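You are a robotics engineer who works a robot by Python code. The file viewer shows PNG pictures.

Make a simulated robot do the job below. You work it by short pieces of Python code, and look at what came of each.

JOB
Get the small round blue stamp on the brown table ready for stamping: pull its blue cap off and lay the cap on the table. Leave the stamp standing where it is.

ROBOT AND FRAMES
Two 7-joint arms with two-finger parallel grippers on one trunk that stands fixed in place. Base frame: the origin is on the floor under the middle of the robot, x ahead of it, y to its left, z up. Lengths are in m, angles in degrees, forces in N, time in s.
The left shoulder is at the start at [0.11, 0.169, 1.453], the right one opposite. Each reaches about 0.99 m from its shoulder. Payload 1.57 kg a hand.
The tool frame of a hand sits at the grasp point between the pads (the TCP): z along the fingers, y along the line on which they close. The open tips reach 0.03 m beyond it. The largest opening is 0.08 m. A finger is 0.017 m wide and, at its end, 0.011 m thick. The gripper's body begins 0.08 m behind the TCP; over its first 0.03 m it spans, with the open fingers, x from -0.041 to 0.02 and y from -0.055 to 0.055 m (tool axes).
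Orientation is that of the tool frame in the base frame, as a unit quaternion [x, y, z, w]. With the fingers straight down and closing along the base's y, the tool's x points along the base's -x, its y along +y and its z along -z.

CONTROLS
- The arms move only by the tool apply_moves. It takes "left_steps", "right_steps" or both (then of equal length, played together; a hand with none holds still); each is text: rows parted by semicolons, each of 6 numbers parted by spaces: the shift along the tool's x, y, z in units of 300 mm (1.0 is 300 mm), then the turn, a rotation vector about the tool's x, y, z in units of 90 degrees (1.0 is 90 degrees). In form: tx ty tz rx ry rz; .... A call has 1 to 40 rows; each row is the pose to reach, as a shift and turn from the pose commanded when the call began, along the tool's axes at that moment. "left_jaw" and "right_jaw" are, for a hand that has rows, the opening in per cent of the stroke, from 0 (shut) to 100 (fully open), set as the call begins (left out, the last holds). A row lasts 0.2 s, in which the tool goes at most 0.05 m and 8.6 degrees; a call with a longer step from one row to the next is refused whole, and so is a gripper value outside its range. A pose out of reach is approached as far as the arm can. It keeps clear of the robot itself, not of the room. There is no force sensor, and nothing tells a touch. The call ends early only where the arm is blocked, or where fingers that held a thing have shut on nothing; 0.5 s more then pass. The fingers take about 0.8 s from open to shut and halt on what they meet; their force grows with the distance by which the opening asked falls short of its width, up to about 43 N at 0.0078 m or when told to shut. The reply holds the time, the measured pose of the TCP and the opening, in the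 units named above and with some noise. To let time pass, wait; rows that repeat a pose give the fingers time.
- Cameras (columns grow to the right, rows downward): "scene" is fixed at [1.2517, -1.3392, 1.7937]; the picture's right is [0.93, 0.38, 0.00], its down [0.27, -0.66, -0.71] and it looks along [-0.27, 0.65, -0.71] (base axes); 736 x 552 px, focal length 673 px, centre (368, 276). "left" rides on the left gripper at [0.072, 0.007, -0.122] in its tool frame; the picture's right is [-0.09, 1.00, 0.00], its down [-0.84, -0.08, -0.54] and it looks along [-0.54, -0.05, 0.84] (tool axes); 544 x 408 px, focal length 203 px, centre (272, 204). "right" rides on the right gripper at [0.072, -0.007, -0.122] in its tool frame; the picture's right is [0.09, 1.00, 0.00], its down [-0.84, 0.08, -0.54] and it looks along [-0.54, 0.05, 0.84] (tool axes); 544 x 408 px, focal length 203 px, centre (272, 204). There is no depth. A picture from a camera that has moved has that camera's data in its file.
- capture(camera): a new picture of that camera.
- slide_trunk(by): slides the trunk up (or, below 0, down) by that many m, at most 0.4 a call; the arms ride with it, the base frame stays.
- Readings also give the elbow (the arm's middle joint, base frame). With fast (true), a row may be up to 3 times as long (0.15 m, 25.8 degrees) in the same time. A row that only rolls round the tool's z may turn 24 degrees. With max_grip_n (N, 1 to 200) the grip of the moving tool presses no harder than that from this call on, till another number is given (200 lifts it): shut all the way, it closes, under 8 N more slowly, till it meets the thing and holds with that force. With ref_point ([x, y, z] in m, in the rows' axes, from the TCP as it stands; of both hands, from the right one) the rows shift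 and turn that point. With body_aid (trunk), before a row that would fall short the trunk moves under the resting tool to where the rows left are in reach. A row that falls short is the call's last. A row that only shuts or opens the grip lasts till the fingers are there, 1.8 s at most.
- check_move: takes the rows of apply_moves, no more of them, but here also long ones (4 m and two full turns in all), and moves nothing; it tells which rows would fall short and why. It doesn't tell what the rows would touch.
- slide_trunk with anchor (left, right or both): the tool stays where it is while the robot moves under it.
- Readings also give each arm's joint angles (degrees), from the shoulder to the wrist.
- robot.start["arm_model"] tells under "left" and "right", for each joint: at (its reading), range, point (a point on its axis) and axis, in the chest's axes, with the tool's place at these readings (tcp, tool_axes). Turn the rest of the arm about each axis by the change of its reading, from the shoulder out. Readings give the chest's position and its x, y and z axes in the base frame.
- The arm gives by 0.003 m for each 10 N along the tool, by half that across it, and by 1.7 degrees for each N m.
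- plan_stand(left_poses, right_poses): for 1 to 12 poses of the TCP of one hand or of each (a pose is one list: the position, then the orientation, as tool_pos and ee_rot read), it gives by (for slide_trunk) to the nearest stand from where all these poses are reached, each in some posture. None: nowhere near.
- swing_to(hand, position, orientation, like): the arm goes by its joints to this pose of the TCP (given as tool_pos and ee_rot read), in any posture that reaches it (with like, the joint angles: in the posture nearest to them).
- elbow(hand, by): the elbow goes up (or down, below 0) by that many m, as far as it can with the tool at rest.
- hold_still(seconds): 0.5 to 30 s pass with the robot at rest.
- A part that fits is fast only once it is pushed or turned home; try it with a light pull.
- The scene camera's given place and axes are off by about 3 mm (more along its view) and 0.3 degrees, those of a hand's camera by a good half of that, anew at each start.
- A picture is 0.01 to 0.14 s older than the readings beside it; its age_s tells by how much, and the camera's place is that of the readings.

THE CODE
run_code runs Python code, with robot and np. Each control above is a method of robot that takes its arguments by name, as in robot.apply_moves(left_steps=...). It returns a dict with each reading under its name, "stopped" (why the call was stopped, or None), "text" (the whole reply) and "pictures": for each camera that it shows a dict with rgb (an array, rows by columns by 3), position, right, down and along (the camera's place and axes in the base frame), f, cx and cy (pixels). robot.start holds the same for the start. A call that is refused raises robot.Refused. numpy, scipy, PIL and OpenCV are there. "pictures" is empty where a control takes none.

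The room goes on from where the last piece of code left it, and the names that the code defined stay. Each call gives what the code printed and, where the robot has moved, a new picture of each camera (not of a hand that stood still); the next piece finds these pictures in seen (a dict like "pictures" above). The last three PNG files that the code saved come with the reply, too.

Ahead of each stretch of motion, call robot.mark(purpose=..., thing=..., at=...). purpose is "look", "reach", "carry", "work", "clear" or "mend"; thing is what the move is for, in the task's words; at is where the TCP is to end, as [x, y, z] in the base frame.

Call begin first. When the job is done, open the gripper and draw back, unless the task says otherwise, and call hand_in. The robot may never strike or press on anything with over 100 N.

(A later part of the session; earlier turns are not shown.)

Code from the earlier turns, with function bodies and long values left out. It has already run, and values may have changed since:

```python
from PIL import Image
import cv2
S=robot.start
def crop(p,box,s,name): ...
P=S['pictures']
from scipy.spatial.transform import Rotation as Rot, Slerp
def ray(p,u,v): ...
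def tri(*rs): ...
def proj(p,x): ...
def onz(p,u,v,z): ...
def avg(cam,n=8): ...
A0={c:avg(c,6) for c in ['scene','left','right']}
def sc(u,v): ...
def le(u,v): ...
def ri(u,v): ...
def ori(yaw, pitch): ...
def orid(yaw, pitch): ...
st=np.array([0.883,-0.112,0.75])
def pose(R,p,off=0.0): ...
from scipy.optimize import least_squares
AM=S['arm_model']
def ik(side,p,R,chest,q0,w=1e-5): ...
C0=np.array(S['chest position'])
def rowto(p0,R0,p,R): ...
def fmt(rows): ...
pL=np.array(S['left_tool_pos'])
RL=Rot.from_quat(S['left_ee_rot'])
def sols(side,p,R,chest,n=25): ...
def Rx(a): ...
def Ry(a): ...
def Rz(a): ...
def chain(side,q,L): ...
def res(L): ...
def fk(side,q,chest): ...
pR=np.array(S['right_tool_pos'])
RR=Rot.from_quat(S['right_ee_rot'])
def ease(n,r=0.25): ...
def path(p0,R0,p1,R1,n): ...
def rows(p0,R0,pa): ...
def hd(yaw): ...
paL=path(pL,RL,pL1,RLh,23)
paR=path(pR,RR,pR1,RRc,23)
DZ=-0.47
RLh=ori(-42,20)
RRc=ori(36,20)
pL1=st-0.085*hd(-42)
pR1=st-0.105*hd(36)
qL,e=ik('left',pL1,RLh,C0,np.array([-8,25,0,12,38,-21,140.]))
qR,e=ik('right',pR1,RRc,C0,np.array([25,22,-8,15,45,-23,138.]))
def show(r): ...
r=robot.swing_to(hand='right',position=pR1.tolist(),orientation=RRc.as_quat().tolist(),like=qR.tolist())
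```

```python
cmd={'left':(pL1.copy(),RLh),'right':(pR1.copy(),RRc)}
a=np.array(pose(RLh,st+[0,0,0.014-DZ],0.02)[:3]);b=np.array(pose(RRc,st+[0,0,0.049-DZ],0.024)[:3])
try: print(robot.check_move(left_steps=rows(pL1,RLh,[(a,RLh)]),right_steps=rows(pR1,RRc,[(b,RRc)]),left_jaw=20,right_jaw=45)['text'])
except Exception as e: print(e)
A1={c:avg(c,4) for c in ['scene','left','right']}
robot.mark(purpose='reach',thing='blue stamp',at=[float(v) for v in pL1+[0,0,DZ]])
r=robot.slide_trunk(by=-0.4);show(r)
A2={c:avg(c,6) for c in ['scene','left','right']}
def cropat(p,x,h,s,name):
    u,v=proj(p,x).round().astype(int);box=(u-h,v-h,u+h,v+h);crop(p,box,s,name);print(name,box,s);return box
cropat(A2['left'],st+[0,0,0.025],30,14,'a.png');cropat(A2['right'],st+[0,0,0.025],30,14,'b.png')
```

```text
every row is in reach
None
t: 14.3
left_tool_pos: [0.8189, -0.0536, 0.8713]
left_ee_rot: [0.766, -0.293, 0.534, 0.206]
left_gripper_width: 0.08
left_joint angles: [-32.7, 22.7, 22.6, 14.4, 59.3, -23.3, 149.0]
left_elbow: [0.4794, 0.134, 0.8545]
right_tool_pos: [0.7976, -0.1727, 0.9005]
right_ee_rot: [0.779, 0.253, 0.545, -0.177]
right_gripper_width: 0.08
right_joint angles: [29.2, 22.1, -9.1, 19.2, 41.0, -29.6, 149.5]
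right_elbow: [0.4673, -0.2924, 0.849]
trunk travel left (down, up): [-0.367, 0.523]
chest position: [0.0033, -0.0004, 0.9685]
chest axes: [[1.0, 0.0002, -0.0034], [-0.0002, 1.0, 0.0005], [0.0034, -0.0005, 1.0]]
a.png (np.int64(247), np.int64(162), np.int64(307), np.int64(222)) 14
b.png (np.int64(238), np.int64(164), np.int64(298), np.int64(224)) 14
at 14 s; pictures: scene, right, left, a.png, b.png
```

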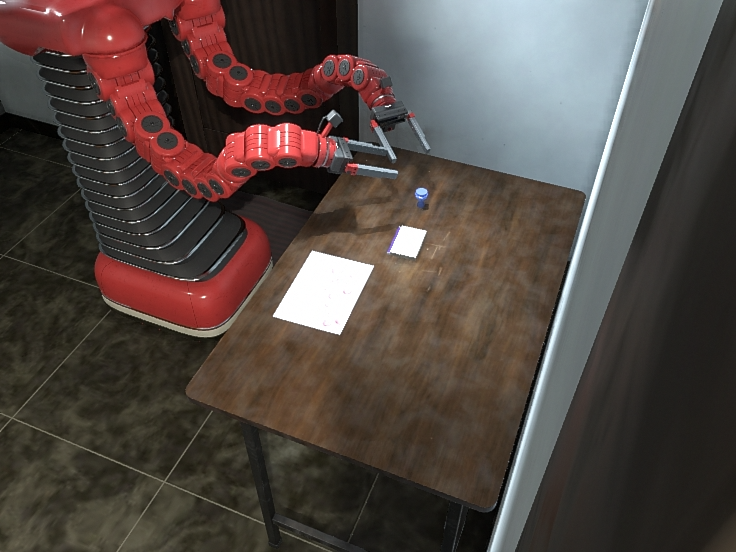

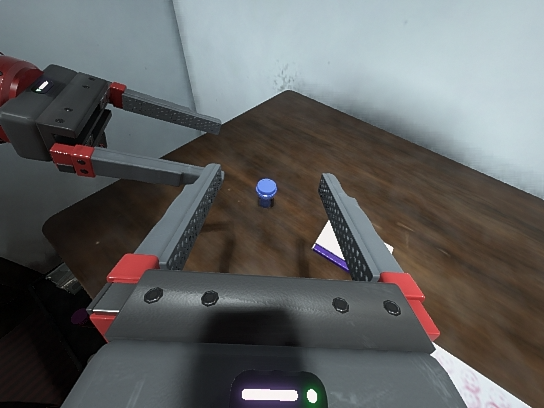

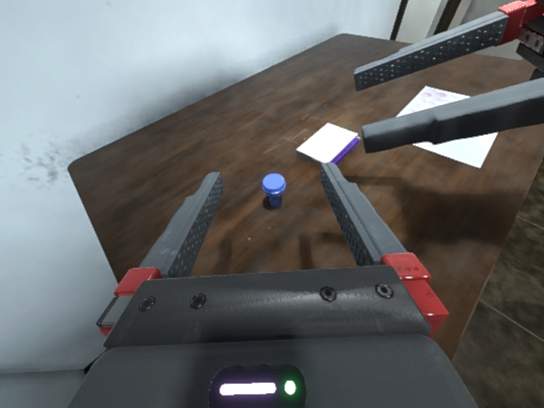

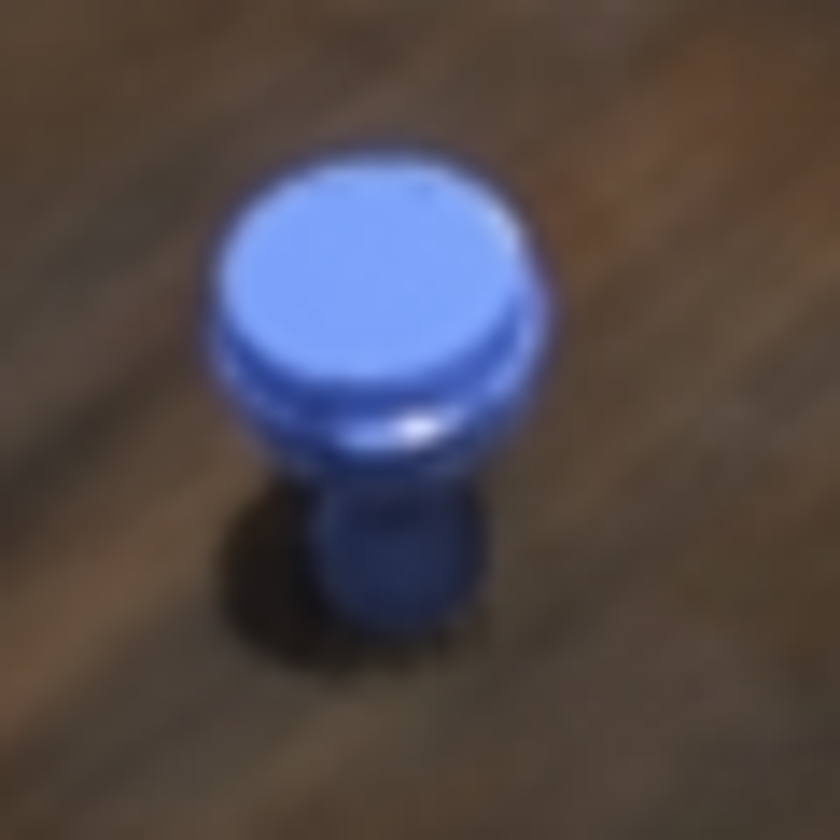

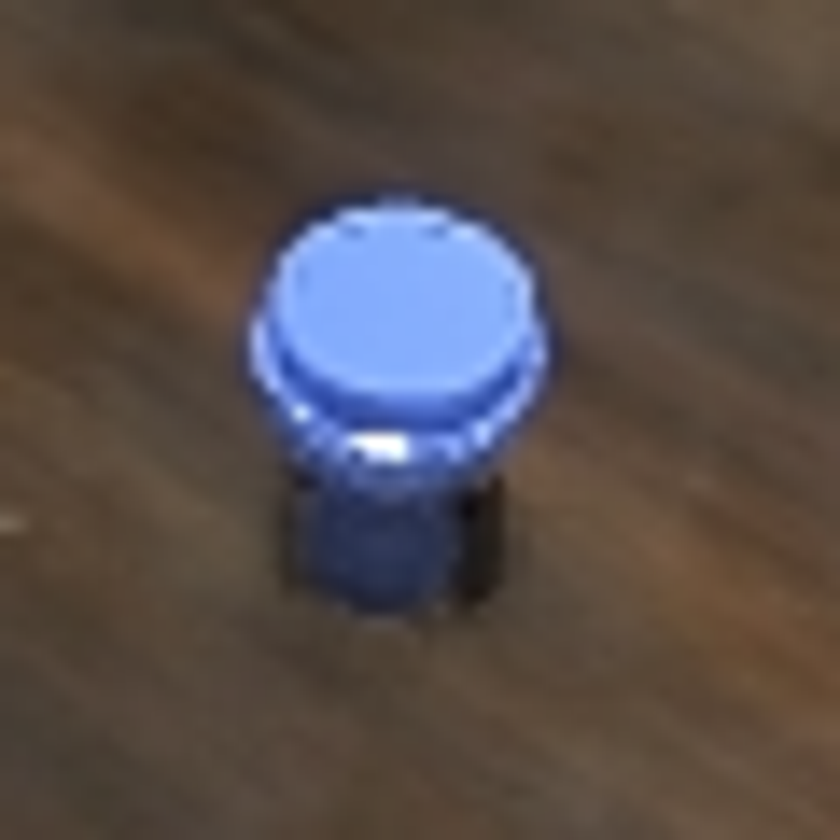

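```python
r=robot.slide_trunk(by=-0.07);show(r)
A3={c:avg(c,10) for c in ['scene','left','right']}
cropat(A3['left'],st+[0,0,0.025],32,14,'a.png');cropat(A3['right'],st+[0,0,0.025],32,14,'b.png')
```

```text
None
t: 15.9
left_tool_pos: [0.8196, -0.0549, 0.8004]
left_ee_rot: [0.765, -0.293, 0.535, 0.206]
left_gripper_width: 0.08
left_joint angles: [-33.2, 22.9, 22.9, 14.2, 59.4, -23.4, 148.6]
left_elbow: [0.4816, 0.1344, 0.7831]
right_tool_pos: [0.7971, -0.1741, 0.8315]
right_ee_rot: [0.78, 0.253, 0.545, -0.177]
right_gripper_width: 0.08
right_joint angles: [29.7, 22.3, -9.4, 19.1, 40.6, -29.6, 149.7]
right_elbow: [0.4673, -0.2904, 0.7836]
trunk travel left (down, up): [-0.297, 0.593]
chest position: [0.0029, -0.0018, 0.8956]
chest axes: [[1.0, 0.0, -0.0035], [0.0, 1.0, 0.0007], [0.0035, -0.0007, 1.0]]
a.png (np.int64(241), np.int64(118), np.int64(305), np.int64(182)) 14
b.png (np.int64(238), np.int64(126), np.int64(302), np.int64(190)) 14
at 16 s; pictures: scene, right, left, a.png, b.png
```

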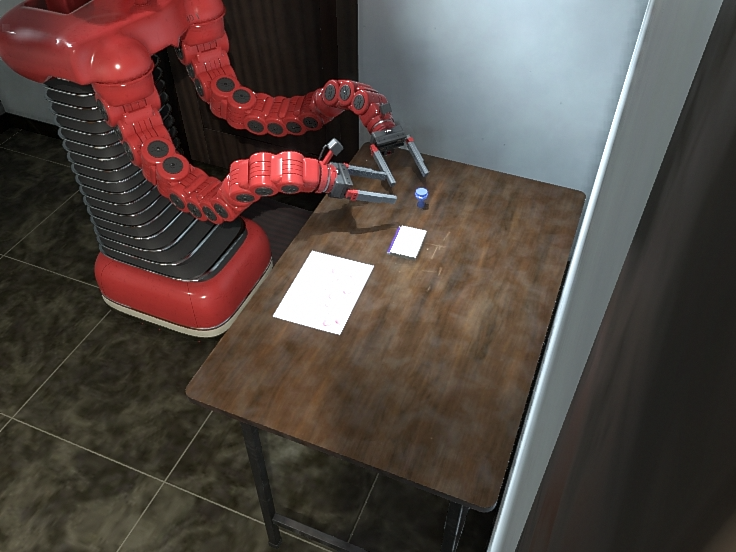

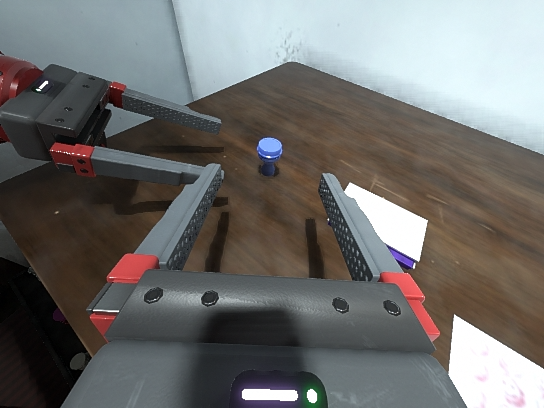

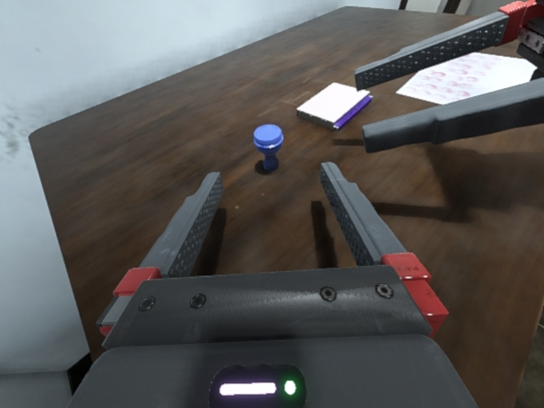

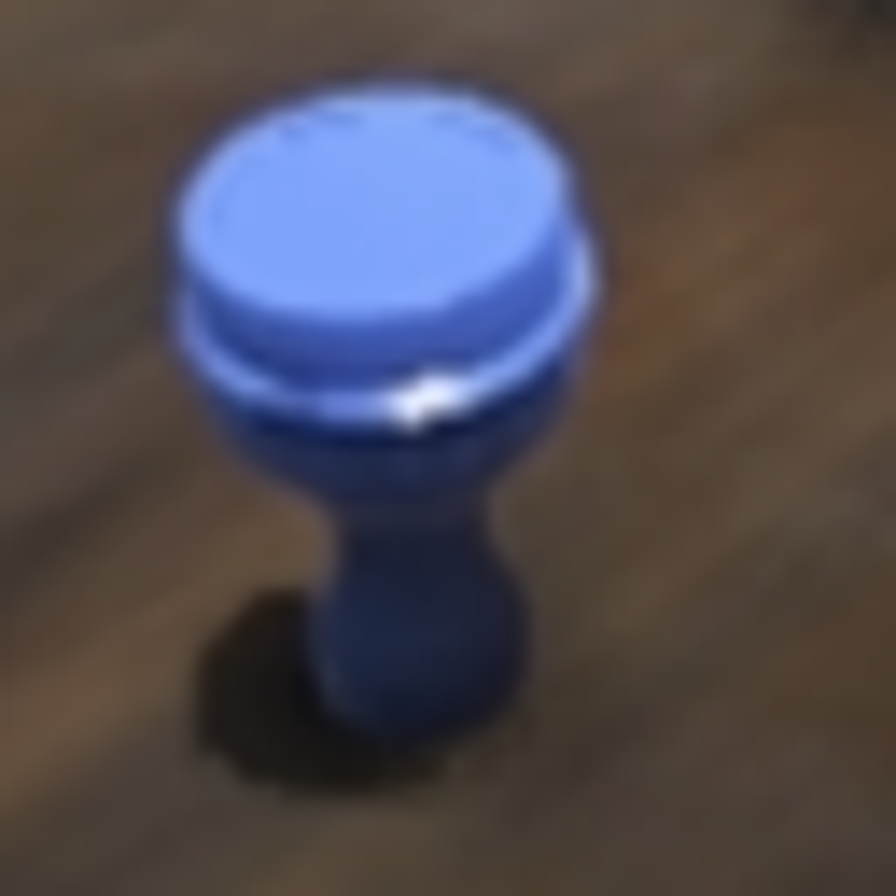

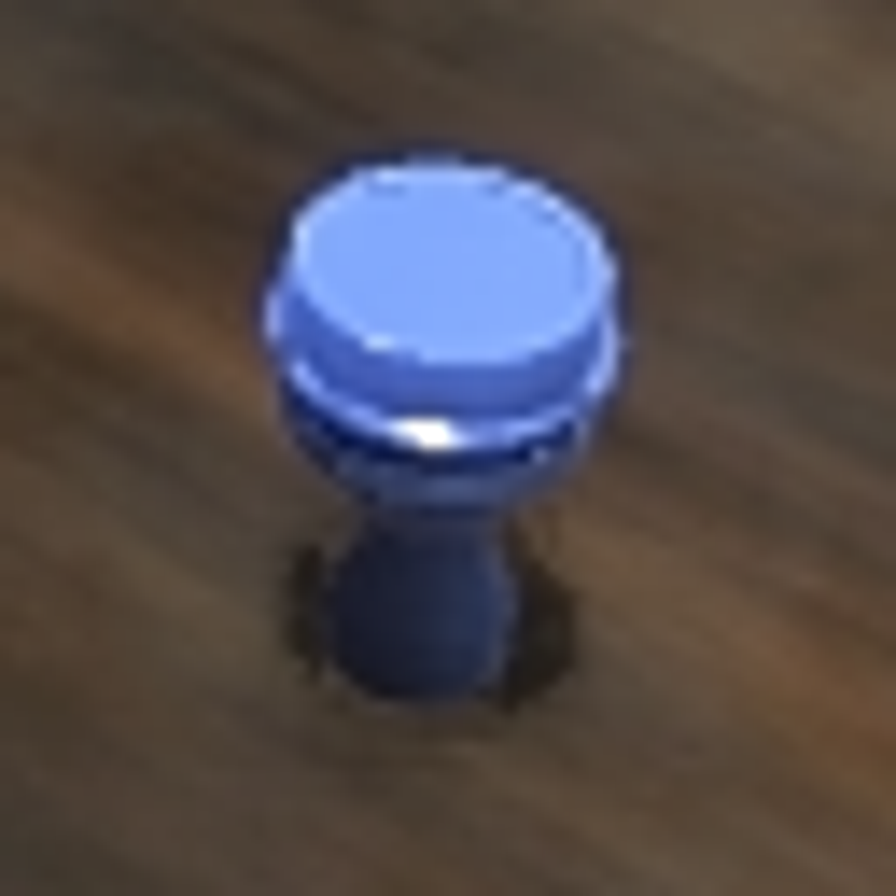

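```python
def R3l(x,y): return ray(A3['left'],241+x/14,118+y/14)
def R3r(x,y): return ray(A3['right'],238+x/14,126+y/14)
def R2l(x,y): return ray(A2['left'],247+x/14,162+y/14)
def R2r(x,y): return ray(A2['right'],238+x/14,164+y/14)
def disc(p,x,h=30,thr=None):
    u,v=proj(p,x).round().astype(int);s=8
    im=cv2.resize(p['rgb'][v-h:v+h,u-h:u+h],None,fx=s,fy=s,interpolation=cv2.INTER_CUBIC).astype(float)
    c=im[h*s,h*s];m=((im[...,1]>(thr or 0.76)*c[1])&(im[...,2]>0.7*c[2])).astype(np.uint8)
    m=cv2.morphologyEx(m,cv2.MORPH_OPEN,cv2.getStructuringElement(cv2.MORPH_ELLIPSE,(41,41)))
    n,l=cv2.connectedComponents(m);m=(l==l[h*s,h*s]).astype(np.uint8)
    ct=cv2.findContours(m,cv2.RETR_EXTERNAL,cv2.CHAIN_APPROX_NONE)[0][0][::6,0]
    return (ct+0.5)/s+[u-h,v-h]
top0=tri(R3l(376,203),R3r(453,262),R2l(372,270),R2r(402,300));print(top0)
views=[A2['left'],A3['left'],A2['right'],A3['right']]
cts=[disc(p,top0[0]) for p in views]
def fitc(idx,z=None):
    def f(x): return np.concatenate([[np.linalg.norm(onz(views[i],u,v,z or x[2])[:2]-x[:2])-x[3] for u,v in cts[i]] for i in idx])
    r=least_squares(f,[*top0[0],0.014]);return r.x,r.fun.std()
print('all',fitc([0,1,2,3]));print('L',fitc([0,1]));print('R',fitc([2,3]))
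T=fitc([0,1,2,3])[0]
for i in range(4): print(i,fitc([i],T[2]))
print('knob',tri(R3l(420,640),R3r(420,610),R2l(398,545),R2r(385,535)))
def overlay(p,c,prof,h,s,name):
    u,v=proj(p,[c[0],c[1],0.777]).round().astype(int)
    im=cv2.resize(p['rgb'][v-h:v+h,u-h:u+h],None,fx=s,fy=s,interpolation=cv2.INTER_CUBIC)
    im=(255*(im/255.)**0.6).astype(np.uint8);im0=im.copy()
    a=np.linspace(0,2*np.pi,60)
    for z,rr in prof:
        q=(proj(p,np.c_[c[0]+rr*np.cos(a),c[1]+rr*np.sin(a),z+0*a])-[u-h,v-h])*s
        cv2.polylines(im,[q.round().astype(np.int32)],True,(255,255,0),1,cv2.LINE_AA)
    Image.fromarray(np.hstack([im0,im])).save(name)
prof=[(T[2],T[3]),(T[2]-0.008,0.0152),(T[2]-0.017,0.0128),(0.759,0.009),(0.751,0.006)]
overlay(A3['left'],T,prof,28,13,'a.png');overlay(A3['right'],T,prof,28,13,'b.png')
```

```text
(array([ 0.8839, -0.1098,  0.795 ]), [0.0016083054994262226, 0.0009674954839311217, 0.0011971877500107802, 0.002170797975016947])
all (array([ 0.8839, -0.1108,  0.7952,  0.0134]), np.float64(0.001483000179252095))
L (array([ 0.8848, -0.1096,  0.7962,  0.0133]), np.float64(0.0003578154719125913))
R (array([ 0.8803, -0.1117,  0.7967,  0.013 ]), np.float64(0.0004848737155315176))
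0 (array([ 0.8851, -0.1106,  0.795 ,  0.0133]), np.float64(0.00015510915048879843))
1 (array([ 0.8862, -0.1101,  0.795 ,  0.0134]), np.float64(0.00013867577335497516))
2 (array([ 0.881 , -0.1103,  0.7858,  0.0131]), np.float64(0.00016475315965227676))
3 (array([ 0.8824, -0.1111,  0.7961,  0.0132]), np.float64(0.00013050582832168015))
knob (array([ 0.8846, -0.1097,  0.7545]), [0.0014718546778257203, 0.0005811071208930778, 0.0011392672667789616, 0.0020513398947501196])
at 16 s; pictures: a.png, b.png
```

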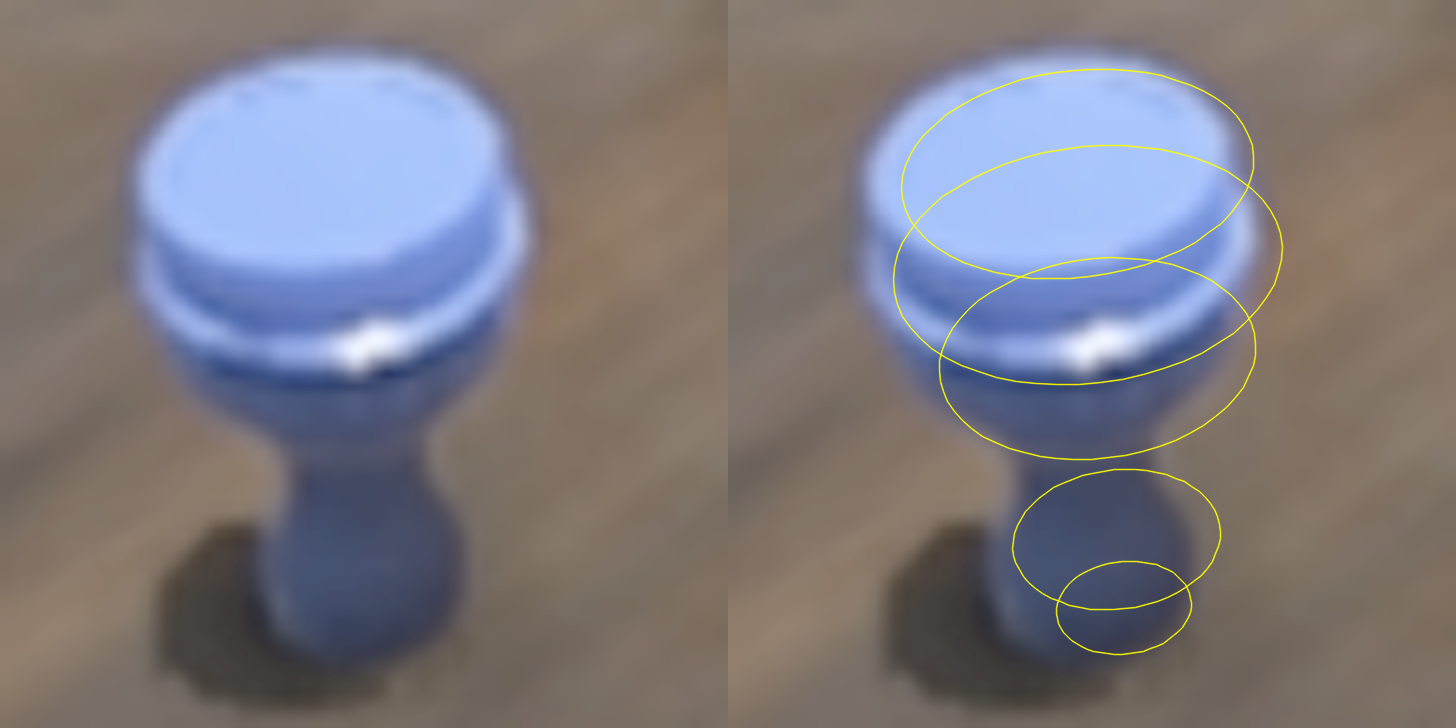

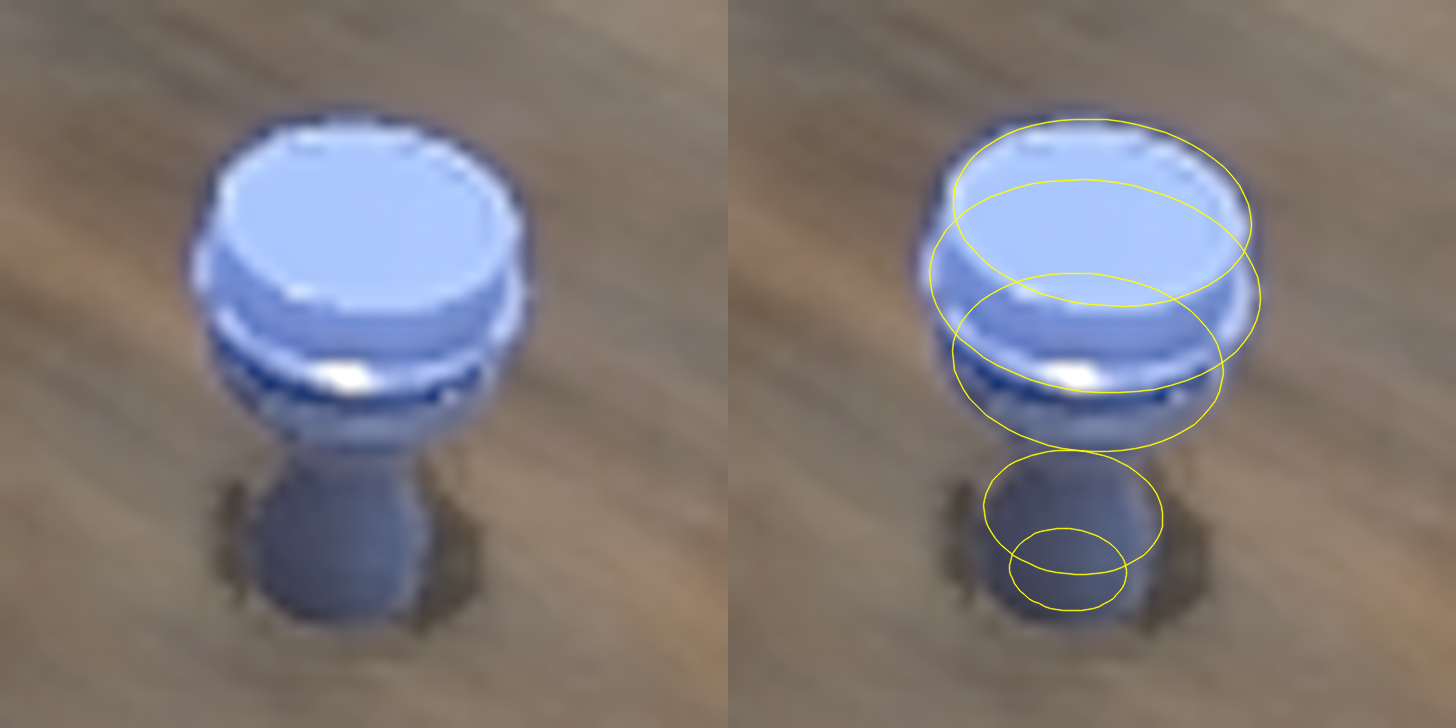

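```python
crop(A3['right'],(170,105,360,205),8,'a.png')
crop(A3['left'],(195,55,385,195),8,'b.png')
Image.fromarray(np.vstack([cv2.resize(A3[c]['rgb'][240:360,80:460],None,fx=4,fy=4,interpolation=cv2.INTER_CUBIC) for c in ('right','left')])).save('c.png')
```

```text
at 16 s; pictures: a.png, b.png, c.png
```

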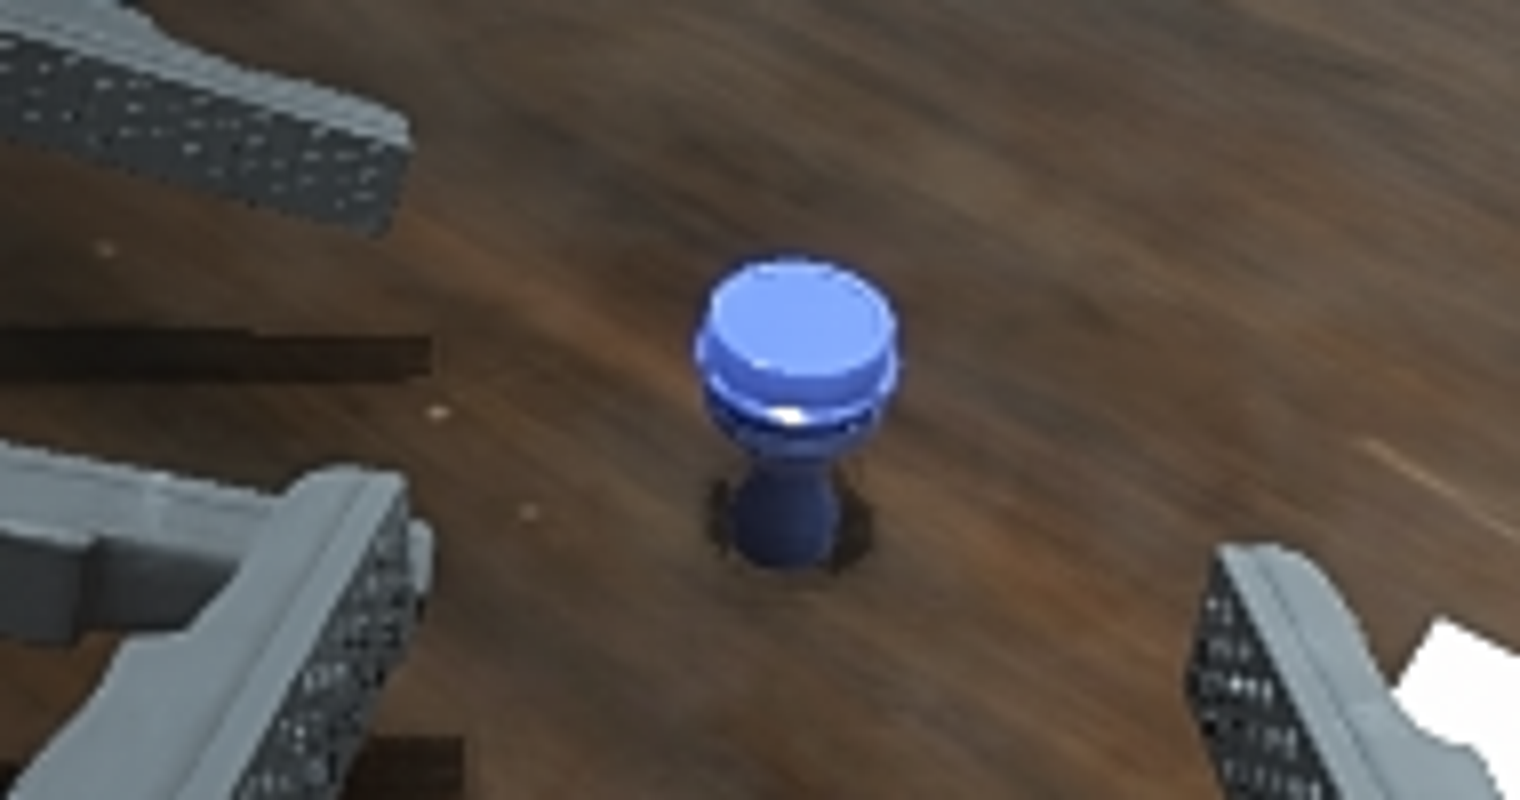

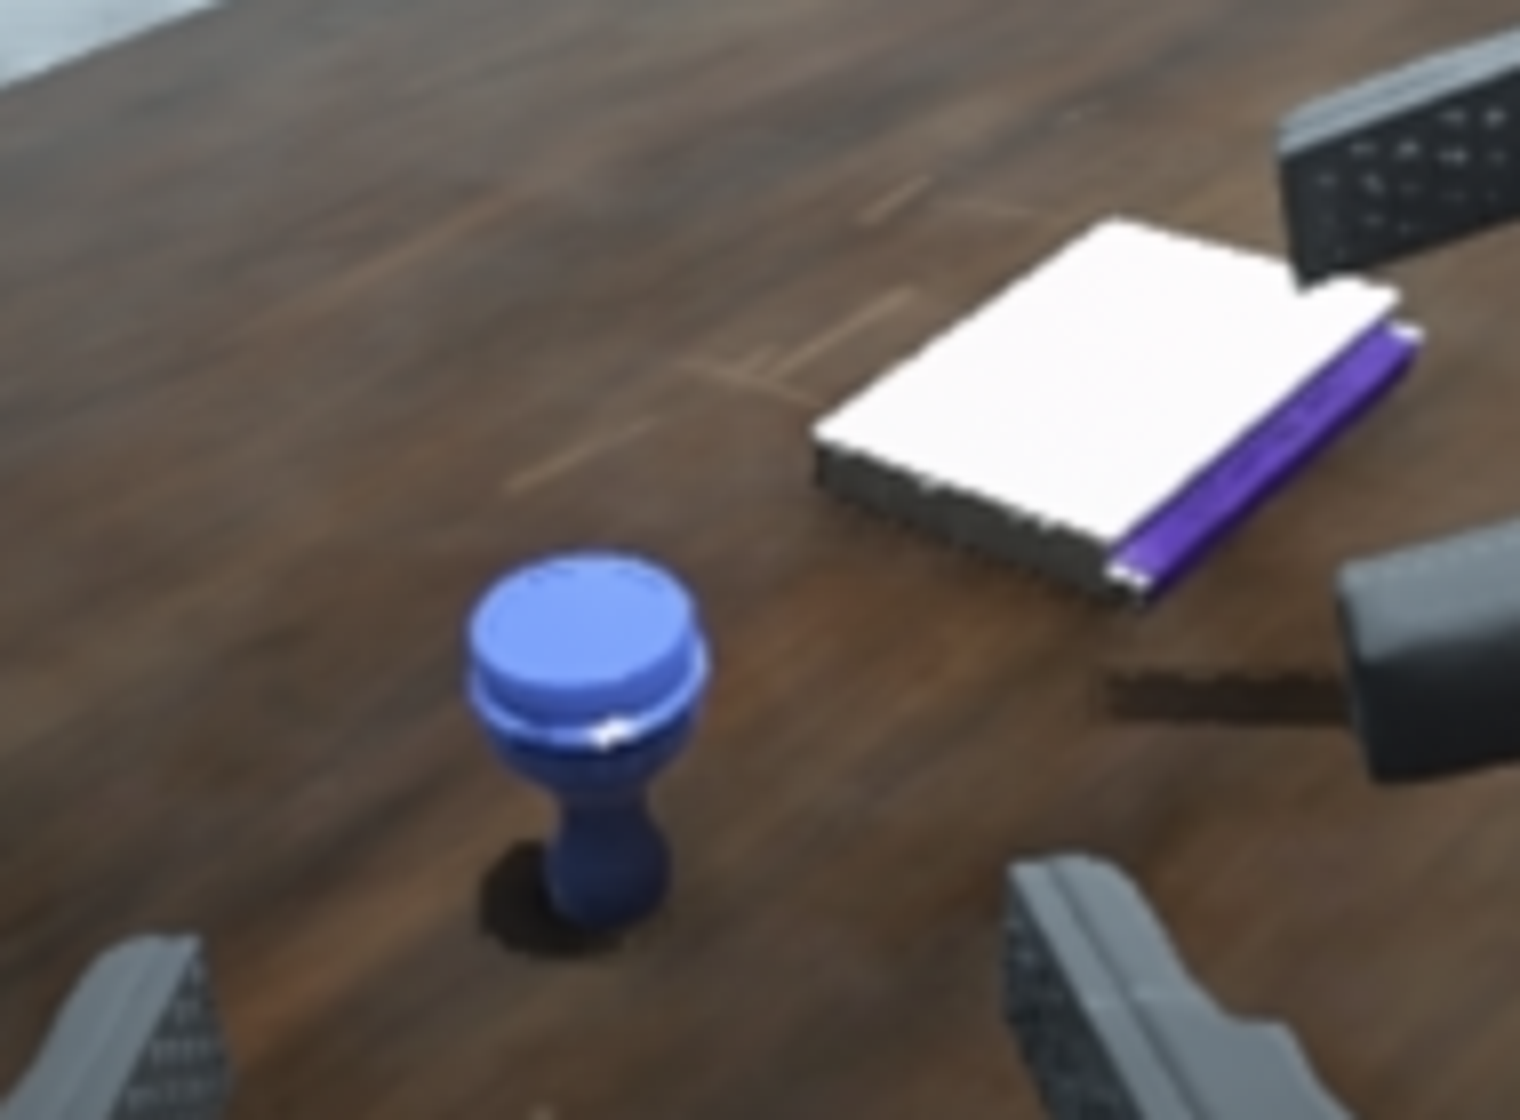

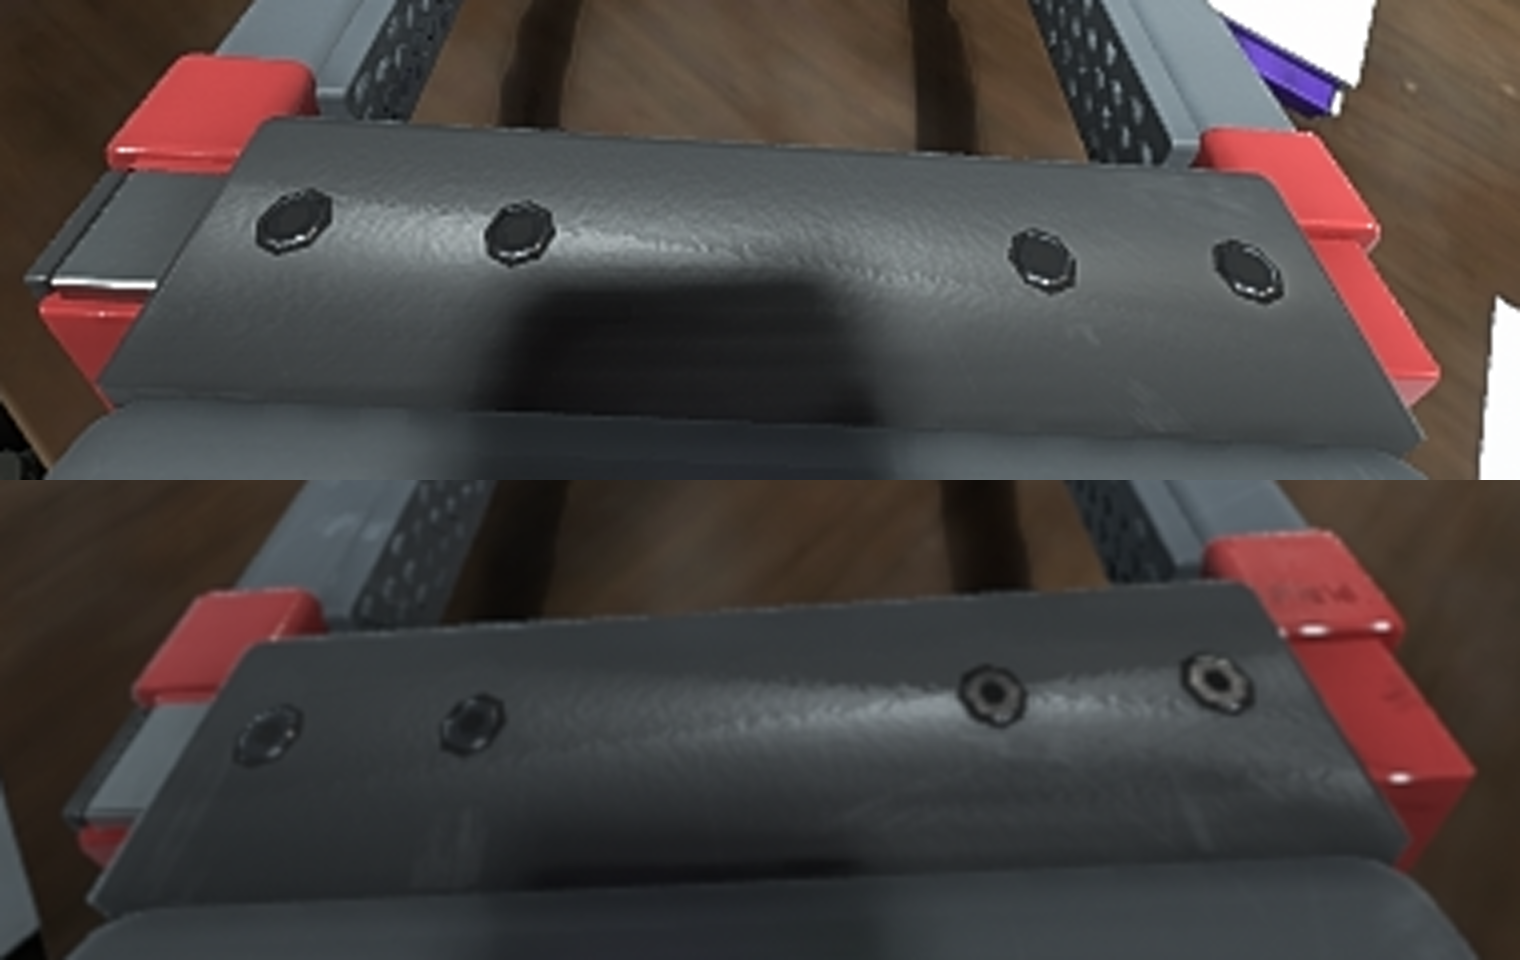

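```python
def Rc(p): return Rot.from_matrix(np.c_[p['right'],p['down'],p['along']])
MT={}
for s in ('left','right'):
    ts=[];Rs=[]
    for i in range(10):
        r=robot.capture(camera=s);p=r['pictures'][s]
        Rt=Rot.from_quat(r[s+'_ee_rot']);ts.append(Rt.inv().apply(p['position']-np.array(r[s+'_tool_pos'])));Rs.append((Rt.inv()*Rc(p)).as_quat())
    MT[s]=(np.mean(ts,0),Rot.from_quat(Rs).mean());print(s,MT[s][0],np.std(ts,0),MT[s][1].as_matrix())
def toolof(p,s):
    Rt=Rc(p)*MT[s][1].inv();return p['position']-Rt.apply(MT[s][0]),Rt
def corr(p,d):
    R=Rc(p);q=dict(p);q['position']=p['position']+R.apply(d[:3]);M=(R*Rot.from_rotvec(d[3:])).as_matrix()
    q['right'],q['down'],q['along']=M.T;return q
ra=lambda x,y:(170+x/8,105+y/8);la=lambda x,y:(195+x/8,55+y/8)
# (view, cam, hand, sx, sy, uv)
FO=[(A3,'right','right',1,-1,ra(403,474)),(A3,'right','right',1,1,ra(1218,546)),(A3,'right','right',-1,1,ra(1184,692)),
    (A3,'right','left',1,-1,ra(414,149)),(A3,'right','left',-1,-1,ra(385,240)),
    (A3,'left','left',1,-1,la(199,935)),(A3,'left','left',1,1,la(1008,864)),(A3,'left','left',-1,-1,la(232,1078)),(A3,'left','left',-1,1,la(1000,1012)),
    (A3,'left','right',1,1,la(1278,155)),(A3,'left','right',-1,1,la(1298,295))]
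SO=[('right',[(294,221),(519,233),(1043,261),(1248,271)]),('left',[(268,255),(472,244),(993,215),(1217,203)])]
def cen(i):
    z=0.796
    r=least_squares(lambda x:[np.linalg.norm(onz(views[i],u,v,z)[:2]-x[:2])-x[2] for u,v in cts[i]],[0.884,-0.11,0.013]);return tuple(proj(views[i],[r.x[0],r.x[1],z]))
s0=lambda u,v:(A0,'scene',(260+u/5,170+v/5));l0=lambda u,v:(A0,'left',(u/5,130+v/5));r0=lambda u,v:(A0,'right',(150+u/5,160+v/5))
WO={'top':[(A2,'left',cen(0)),(A3,'left',cen(1)),(A2,'right',cen(2)),(A3,'right',cen(3)),(A0,'scene',(392+415/14,175+230/14)),(A0,'left',(130+376/14,205+425/14))],
 'paperA':[s0(260,401),l0(10,132),r0(606,127),(A3,'right',(80+1496/4,240+296/4))],'paperB':[s0(572,478),l0(302,455),r0(595,405)],
 'pad1':[s0(835,303),l0(668,571),r0(860,545),(A3,'right',ra(1440,618)),(A3,'left',la(810,433))],'pad2':[s0(779,440),l0(482,598),r0(672,543),(A3,'left',la(1110,216))],
 'speck':[(A3,'right',ra(529,512)),(A3,'left',la(543,1117))]}
CI={'left':0,'right':6,'scene':12}
def ba():
    names=list(WO);X0=[tri(*[ray(v[c],*uv) for v,c,uv in WO[n]])[0] for n in names]
    def f(x):
        cc=lambda v,c:corr(v[c],x[CI[c]:CI[c]+6])
        o=list(x[:18]/np.r_[[.0017]*3,[.003]*3,[.0017]*3,[.003]*3,.003,.003,.006,[.005]*3])
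        o+=list((x[18:21]-[0.0085,0.04,0.03])/[0.0005,0.0003,0.0005])+[(x[21]-0.02)/0.003]
        for v,c,h,sx,sy,uv in FO:
            t,R=toolof(v[h],h);o+=list((proj(cc(v,c),t+R.apply(x[18:21]*[sx,sy,1]))-uv)/(0.4 if c==h else 0.6))
        for c,l in SO:
            t,R=toolof(A3[c],c)
            for (u,v),y in zip(l,(-x[23],-x[24],x[24],x[23])): o+=list((proj(cc(A3,c),t+R.apply([x[21],y,x[22]]))-(80+u/4,240+v/4))/0.5)
        for i,n in enumerate(names):
            for v,c,uv in WO[n]: o+=list((proj(cc(v,c),x[25+3*i:28+3*i])-uv)/(0.3 if n=='top' else 0.5))
        return np.array(o)
    r=least_squares(f,np.r_[np.zeros(18),0.0085,0.04,0.03,0.02,-0.088,0.035,0.02,np.ravel(X0)],x_scale=0.001)
    sd=np.sqrt(np.diag(np.linalg.inv(r.jac.T@r.jac)))
    print(r.x[:18].reshape(3,6),r.x[18:25],'rms',r.fun.std(),np.abs(r.fun).max())
    for i,n in enumerate(names): print(n,r.x[25+3*i:28+3*i],sd[25+3*i:28+3*i])
    return r
B=ba();X=B.x;print(B.fun.round(1))
cc=lambda v,c:corr(v[c],X[CI[c]:CI[c]+6])
T=X[25:28]
prof=[(T[2],0.0133),(T[2]-0.008,0.015),(T[2]-0.017,0.0122),(0.757,0.009),(0.750,0.006)]
overlay(cc(A3,'left'),T,prof,28,13,'a.png');overlay(cc(A3,'right'),T,prof,28,13,'b.png')
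```

```text
Traceback (most recent call last):
  File "code15", line 7, in <module>
    Rt=Rot.from_quat(r[s+'_ee_rot']);ts.append(Rt.inv().apply(p['position']-np.array(r[s+'_tool_pos'])));Rs.append((Rt.inv()*Rc(p)).as_quat())
                     ~^^^^^^^^^^^^^
KeyError: 'left_ee_rot'
at 16 s; pictures: none, as the robot has not moved
```

```python
print(r.keys())
MT={}
for s in ('left','right'):
    p=S['pictures'][s];Rt=Rot.from_quat(S[s+'_ee_rot'])
    MT[s]=(Rt.inv().apply(p['position']-np.array(S[s+'_tool_pos'])),Rt.inv()*Rc(p));print(s,MT[s][0],MT[s][1].as_matrix())
    print([robot.capture(camera=s)['pictures'][s]['position'] for i in range(3)])
def toolof(p,s):
    Rt=Rc(p)*MT[s][1].inv();return p['position']-Rt.apply(MT[s][0]),Rt
print([(toolof(A3[s],s)[0],toolof(A3[s],s)[1].as_quat()) for s in MT])
def corr(p,d):
    R=Rc(p);q=dict(p);q['position']=p['position']+R.apply(d[:3]);M=(R*Rot.from_rotvec(d[3:])).as_matrix()
    q['right'],q['down'],q['along']=M.T;return q
ra=lambda x,y:(170+x/8,105+y/8);la=lambda x,y:(195+x/8,55+y/8)
FO=[(A3,'right','right',1,-1,ra(403,474)),(A3,'right','right',1,1,ra(1218,546)),(A3,'right','right',-1,1,ra(1184,692)),
    (A3,'right','left',1,-1,ra(414,149)),(A3,'right','left',-1,-1,ra(385,240)),
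    (A3,'left','left',1,-1,la(199,935)),(A3,'left','left',1,1,la(1008,864)),(A3,'left','left',-1,-1,la(232,1078)),(A3,'left','left',-1,1,la(1000,1012)),
    (A3,'left','right',1,1,la(1278,155)),(A3,'left','right',-1,1,la(1298,295))]
SO=[('right',[(294,221),(519,233),(1043,261),(1248,271)]),('left',[(268,255),(472,244),(993,215),(1217,203)])]
def cen(i):
    z=0.796
    r=least_squares(lambda x:[np.linalg.norm(onz(views[i],u,v,z)[:2]-x[:2])-x[2] for u,v in cts[i]],[0.884,-0.11,0.013]);return tuple(proj(views[i],[r.x[0],r.x[1],z]))
s0=lambda u,v:(A0,'scene',(260+u/5,170+v/5));l0=lambda u,v:(A0,'left',(u/5,130+v/5));r0=lambda u,v:(A0,'right',(150+u/5,160+v/5))
WO={'top':[(A2,'left',cen(0)),(A3,'left',cen(1)),(A2,'right',cen(2)),(A3,'right',cen(3)),(A0,'scene',(392+415/14,175+230/14)),(A0,'left',(130+376/14,205+425/14))],
 'paperA':[s0(260,401),l0(10,132),r0(606,127),(A3,'right',(80+1496/4,240+296/4))],'paperB':[s0(572,478),l0(302,455),r0(595,405)],
 'pad1':[s0(835,303),l0(668,571),r0(860,545),(A3,'right',ra(1440,618)),(A3,'left',la(810,433))],'pad2':[s0(779,440),l0(482,598),r0(672,543),(A3,'left',la(1110,216))],
 'speck':[(A3,'right',ra(529,512)),(A3,'left',la(543,1117))]}
CI={'left':0,'right':6,'scene':12}
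def ba():
    names=list(WO);X0=[tri(*[ray(v[c],*uv) for v,c,uv in WO[n]])[0] for n in names]
    def f(x):
        cc=lambda v,c:corr(v[c],x[CI[c]:CI[c]+6])
        o=list(x[:18]/np.r_[[.0017]*3,[.003]*3,[.0017]*3,[.003]*3,.003,.003,.006,[.005]*3])
        o+=list((x[18:21]-[0.0085,0.04,0.03])/[0.0005,0.0003,0.0005])+[(x[21]-0.02)/0.003]
        for v,c,h,sx,sy,uv in FO:
            t,R=toolof(v[h],h);o+=list((proj(cc(v,c),t+R.apply(x[18:21]*[sx,sy,1]))-uv)/(0.4 if c==h else 0.6))
        for c,l in SO:
            t,R=toolof(A3[c],c)
            for (u,v),y in zip(l,(-x[23],-x[24],x[24],x[23])): o+=list((proj(cc(A3,c),t+R.apply([x[21],y,x[22]]))-(80+u/4,240+v/4))/0.5)
        for i,n in enumerate(names):
            for v,c,uv in WO[n]: o+=list((proj(cc(v,c),x[25+3*i:28+3*i])-uv)/(0.3 if n=='top' else 0.5))
        return np.array(o)
    r=least_squares(f,np.r_[np.zeros(18),0.0085,0.04,0.03,0.02,-0.088,0.035,0.02,np.ravel(X0)],x_scale=0.001)
    sd=np.sqrt(np.diag(np.linalg.inv(r.jac.T@r.jac)))
    print(r.x[:18].reshape(3,6),r.x[18:25],'rms',r.fun.std(),np.abs(r.fun).max())
    for i,n in enumerate(names): print(n,r.x[25+3*i:28+3*i],sd[25+3*i:28+3*i])
    return r
B=ba();X=B.x;print(B.fun.round(1))
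cc=lambda v,c:corr(v[c],X[CI[c]:CI[c]+6])
T=X[25:28]
prof=[(T[2],0.0133),(T[2]-0.008,0.015),(T[2]-0.017,0.0122),(0.757,0.009),(0.750,0.006)]
overlay(cc(A3,'left'),T,prof,28,13,'a.png');overlay(cc(A3,'right'),T,prof,28,13,'b.png')
```

```text
dict_keys(['stopped', 'text', 'taken', 'pictures'])
left [ 0.073   0.0038 -0.1221] [[-0.0924 -0.8355 -0.5416]
 [ 0.9957 -0.0776 -0.0501]
 [-0.0002 -0.544   0.8391]]
[array([0.749 , 0.0021, 0.9115]), array([0.749 , 0.0021, 0.9115]), array([0.749 , 0.0021, 0.9115])]
right [ 0.0735 -0.0054 -0.1231] [[ 0.0895 -0.8369 -0.54  ]
 [ 0.996   0.0767  0.0462]
 [ 0.0028 -0.542   0.8404]]
[array([ 0.721 , -0.2226,  0.9409]), array([ 0.721 , -0.2226,  0.9409]), array([ 0.721 , -0.2226,  0.9409])]
[(array([ 0.8181, -0.0554,  0.8013]), array([-0.7644,  0.2937, -0.5356, -0.2065])), (array([ 0.7976, -0.1743,  0.8297]), array([ 0.7796,  0.2527,  0.5456, -0.175 ]))]
[[ 0.001   0.0171 -0.0319  0.0216  0.0296 -0.0456]
 [-0.0012  0.0121 -0.0343 -0.007   0.0023  0.0456]
 [ 0.0214 -0.009   0.1512  0.0025 -0.0022  0.0034]] [ 0.0092  0.0454  0.0167  0.0071 -0.1128  0.0452  0.0248] rms 14.98324818234783 69.32568842718962
top [ 0.8854 -0.114   0.7904] [0.0004 0.0003 0.0004]
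paperA [ 0.7788 -0.342   0.7971] [0.0006 0.0006 0.0009]
paperB [ 0.8767 -0.3456  0.7688] [0.0009 0.0009 0.0009]
pad1 [ 0.9383 -0.215   0.7647] [0.0007 0.0005 0.0007]
pad2 [ 0.9465 -0.3036  0.7803] [0.0008 0.0009 0.0007]
speck [ 0.8543 -0.0734  0.7425] [0.0008 0.0006 0.0009]
[  0.6  10.1 -18.8   7.2   9.9 -15.2  -0.7   7.1 -20.2  -2.3   0.8  15.2
   7.1  -3.   25.2   0.5  -0.4   0.7   1.4  18.1 -26.6  -4.3   2.1  -0.6
  -6.  -13.2  -3.8 -15.1 -12.9  -5.4 -10.9  -5.   -1.5 -11.9  -4.    1.2
  -3.4 -11.3  -5.6   1.1  -1.3  15.5  -3.   14.1  11.    8.5   7.1   3.3
  -1.6  -8.7  -4.5 -13.   -5.3  -5.1   1.1  -2.2   9.6   5.9  10.    9.2
 -12.4 -13.5   0.9   7.   10.1 -17.5   2.6  -0.6 -14.5   0.9  -0.6 -34.3
  33.  -15.   33.9  60.8   7.6  69.3 -14.8  54.5  -1.5   2.8  -0.5  -3.
   3.4   5.6  -4.6   9.7 -10.4 -14.1 -10.4 -18.   -2.  -23.6  -5.8   1.
  -2.5   0.6 -13.1  -8.9   1.3  -5.1 -16.2  -2.8  -1.1   1.8  -1.   -1.4]
at 16 s; pictures: a.png, b.png
```

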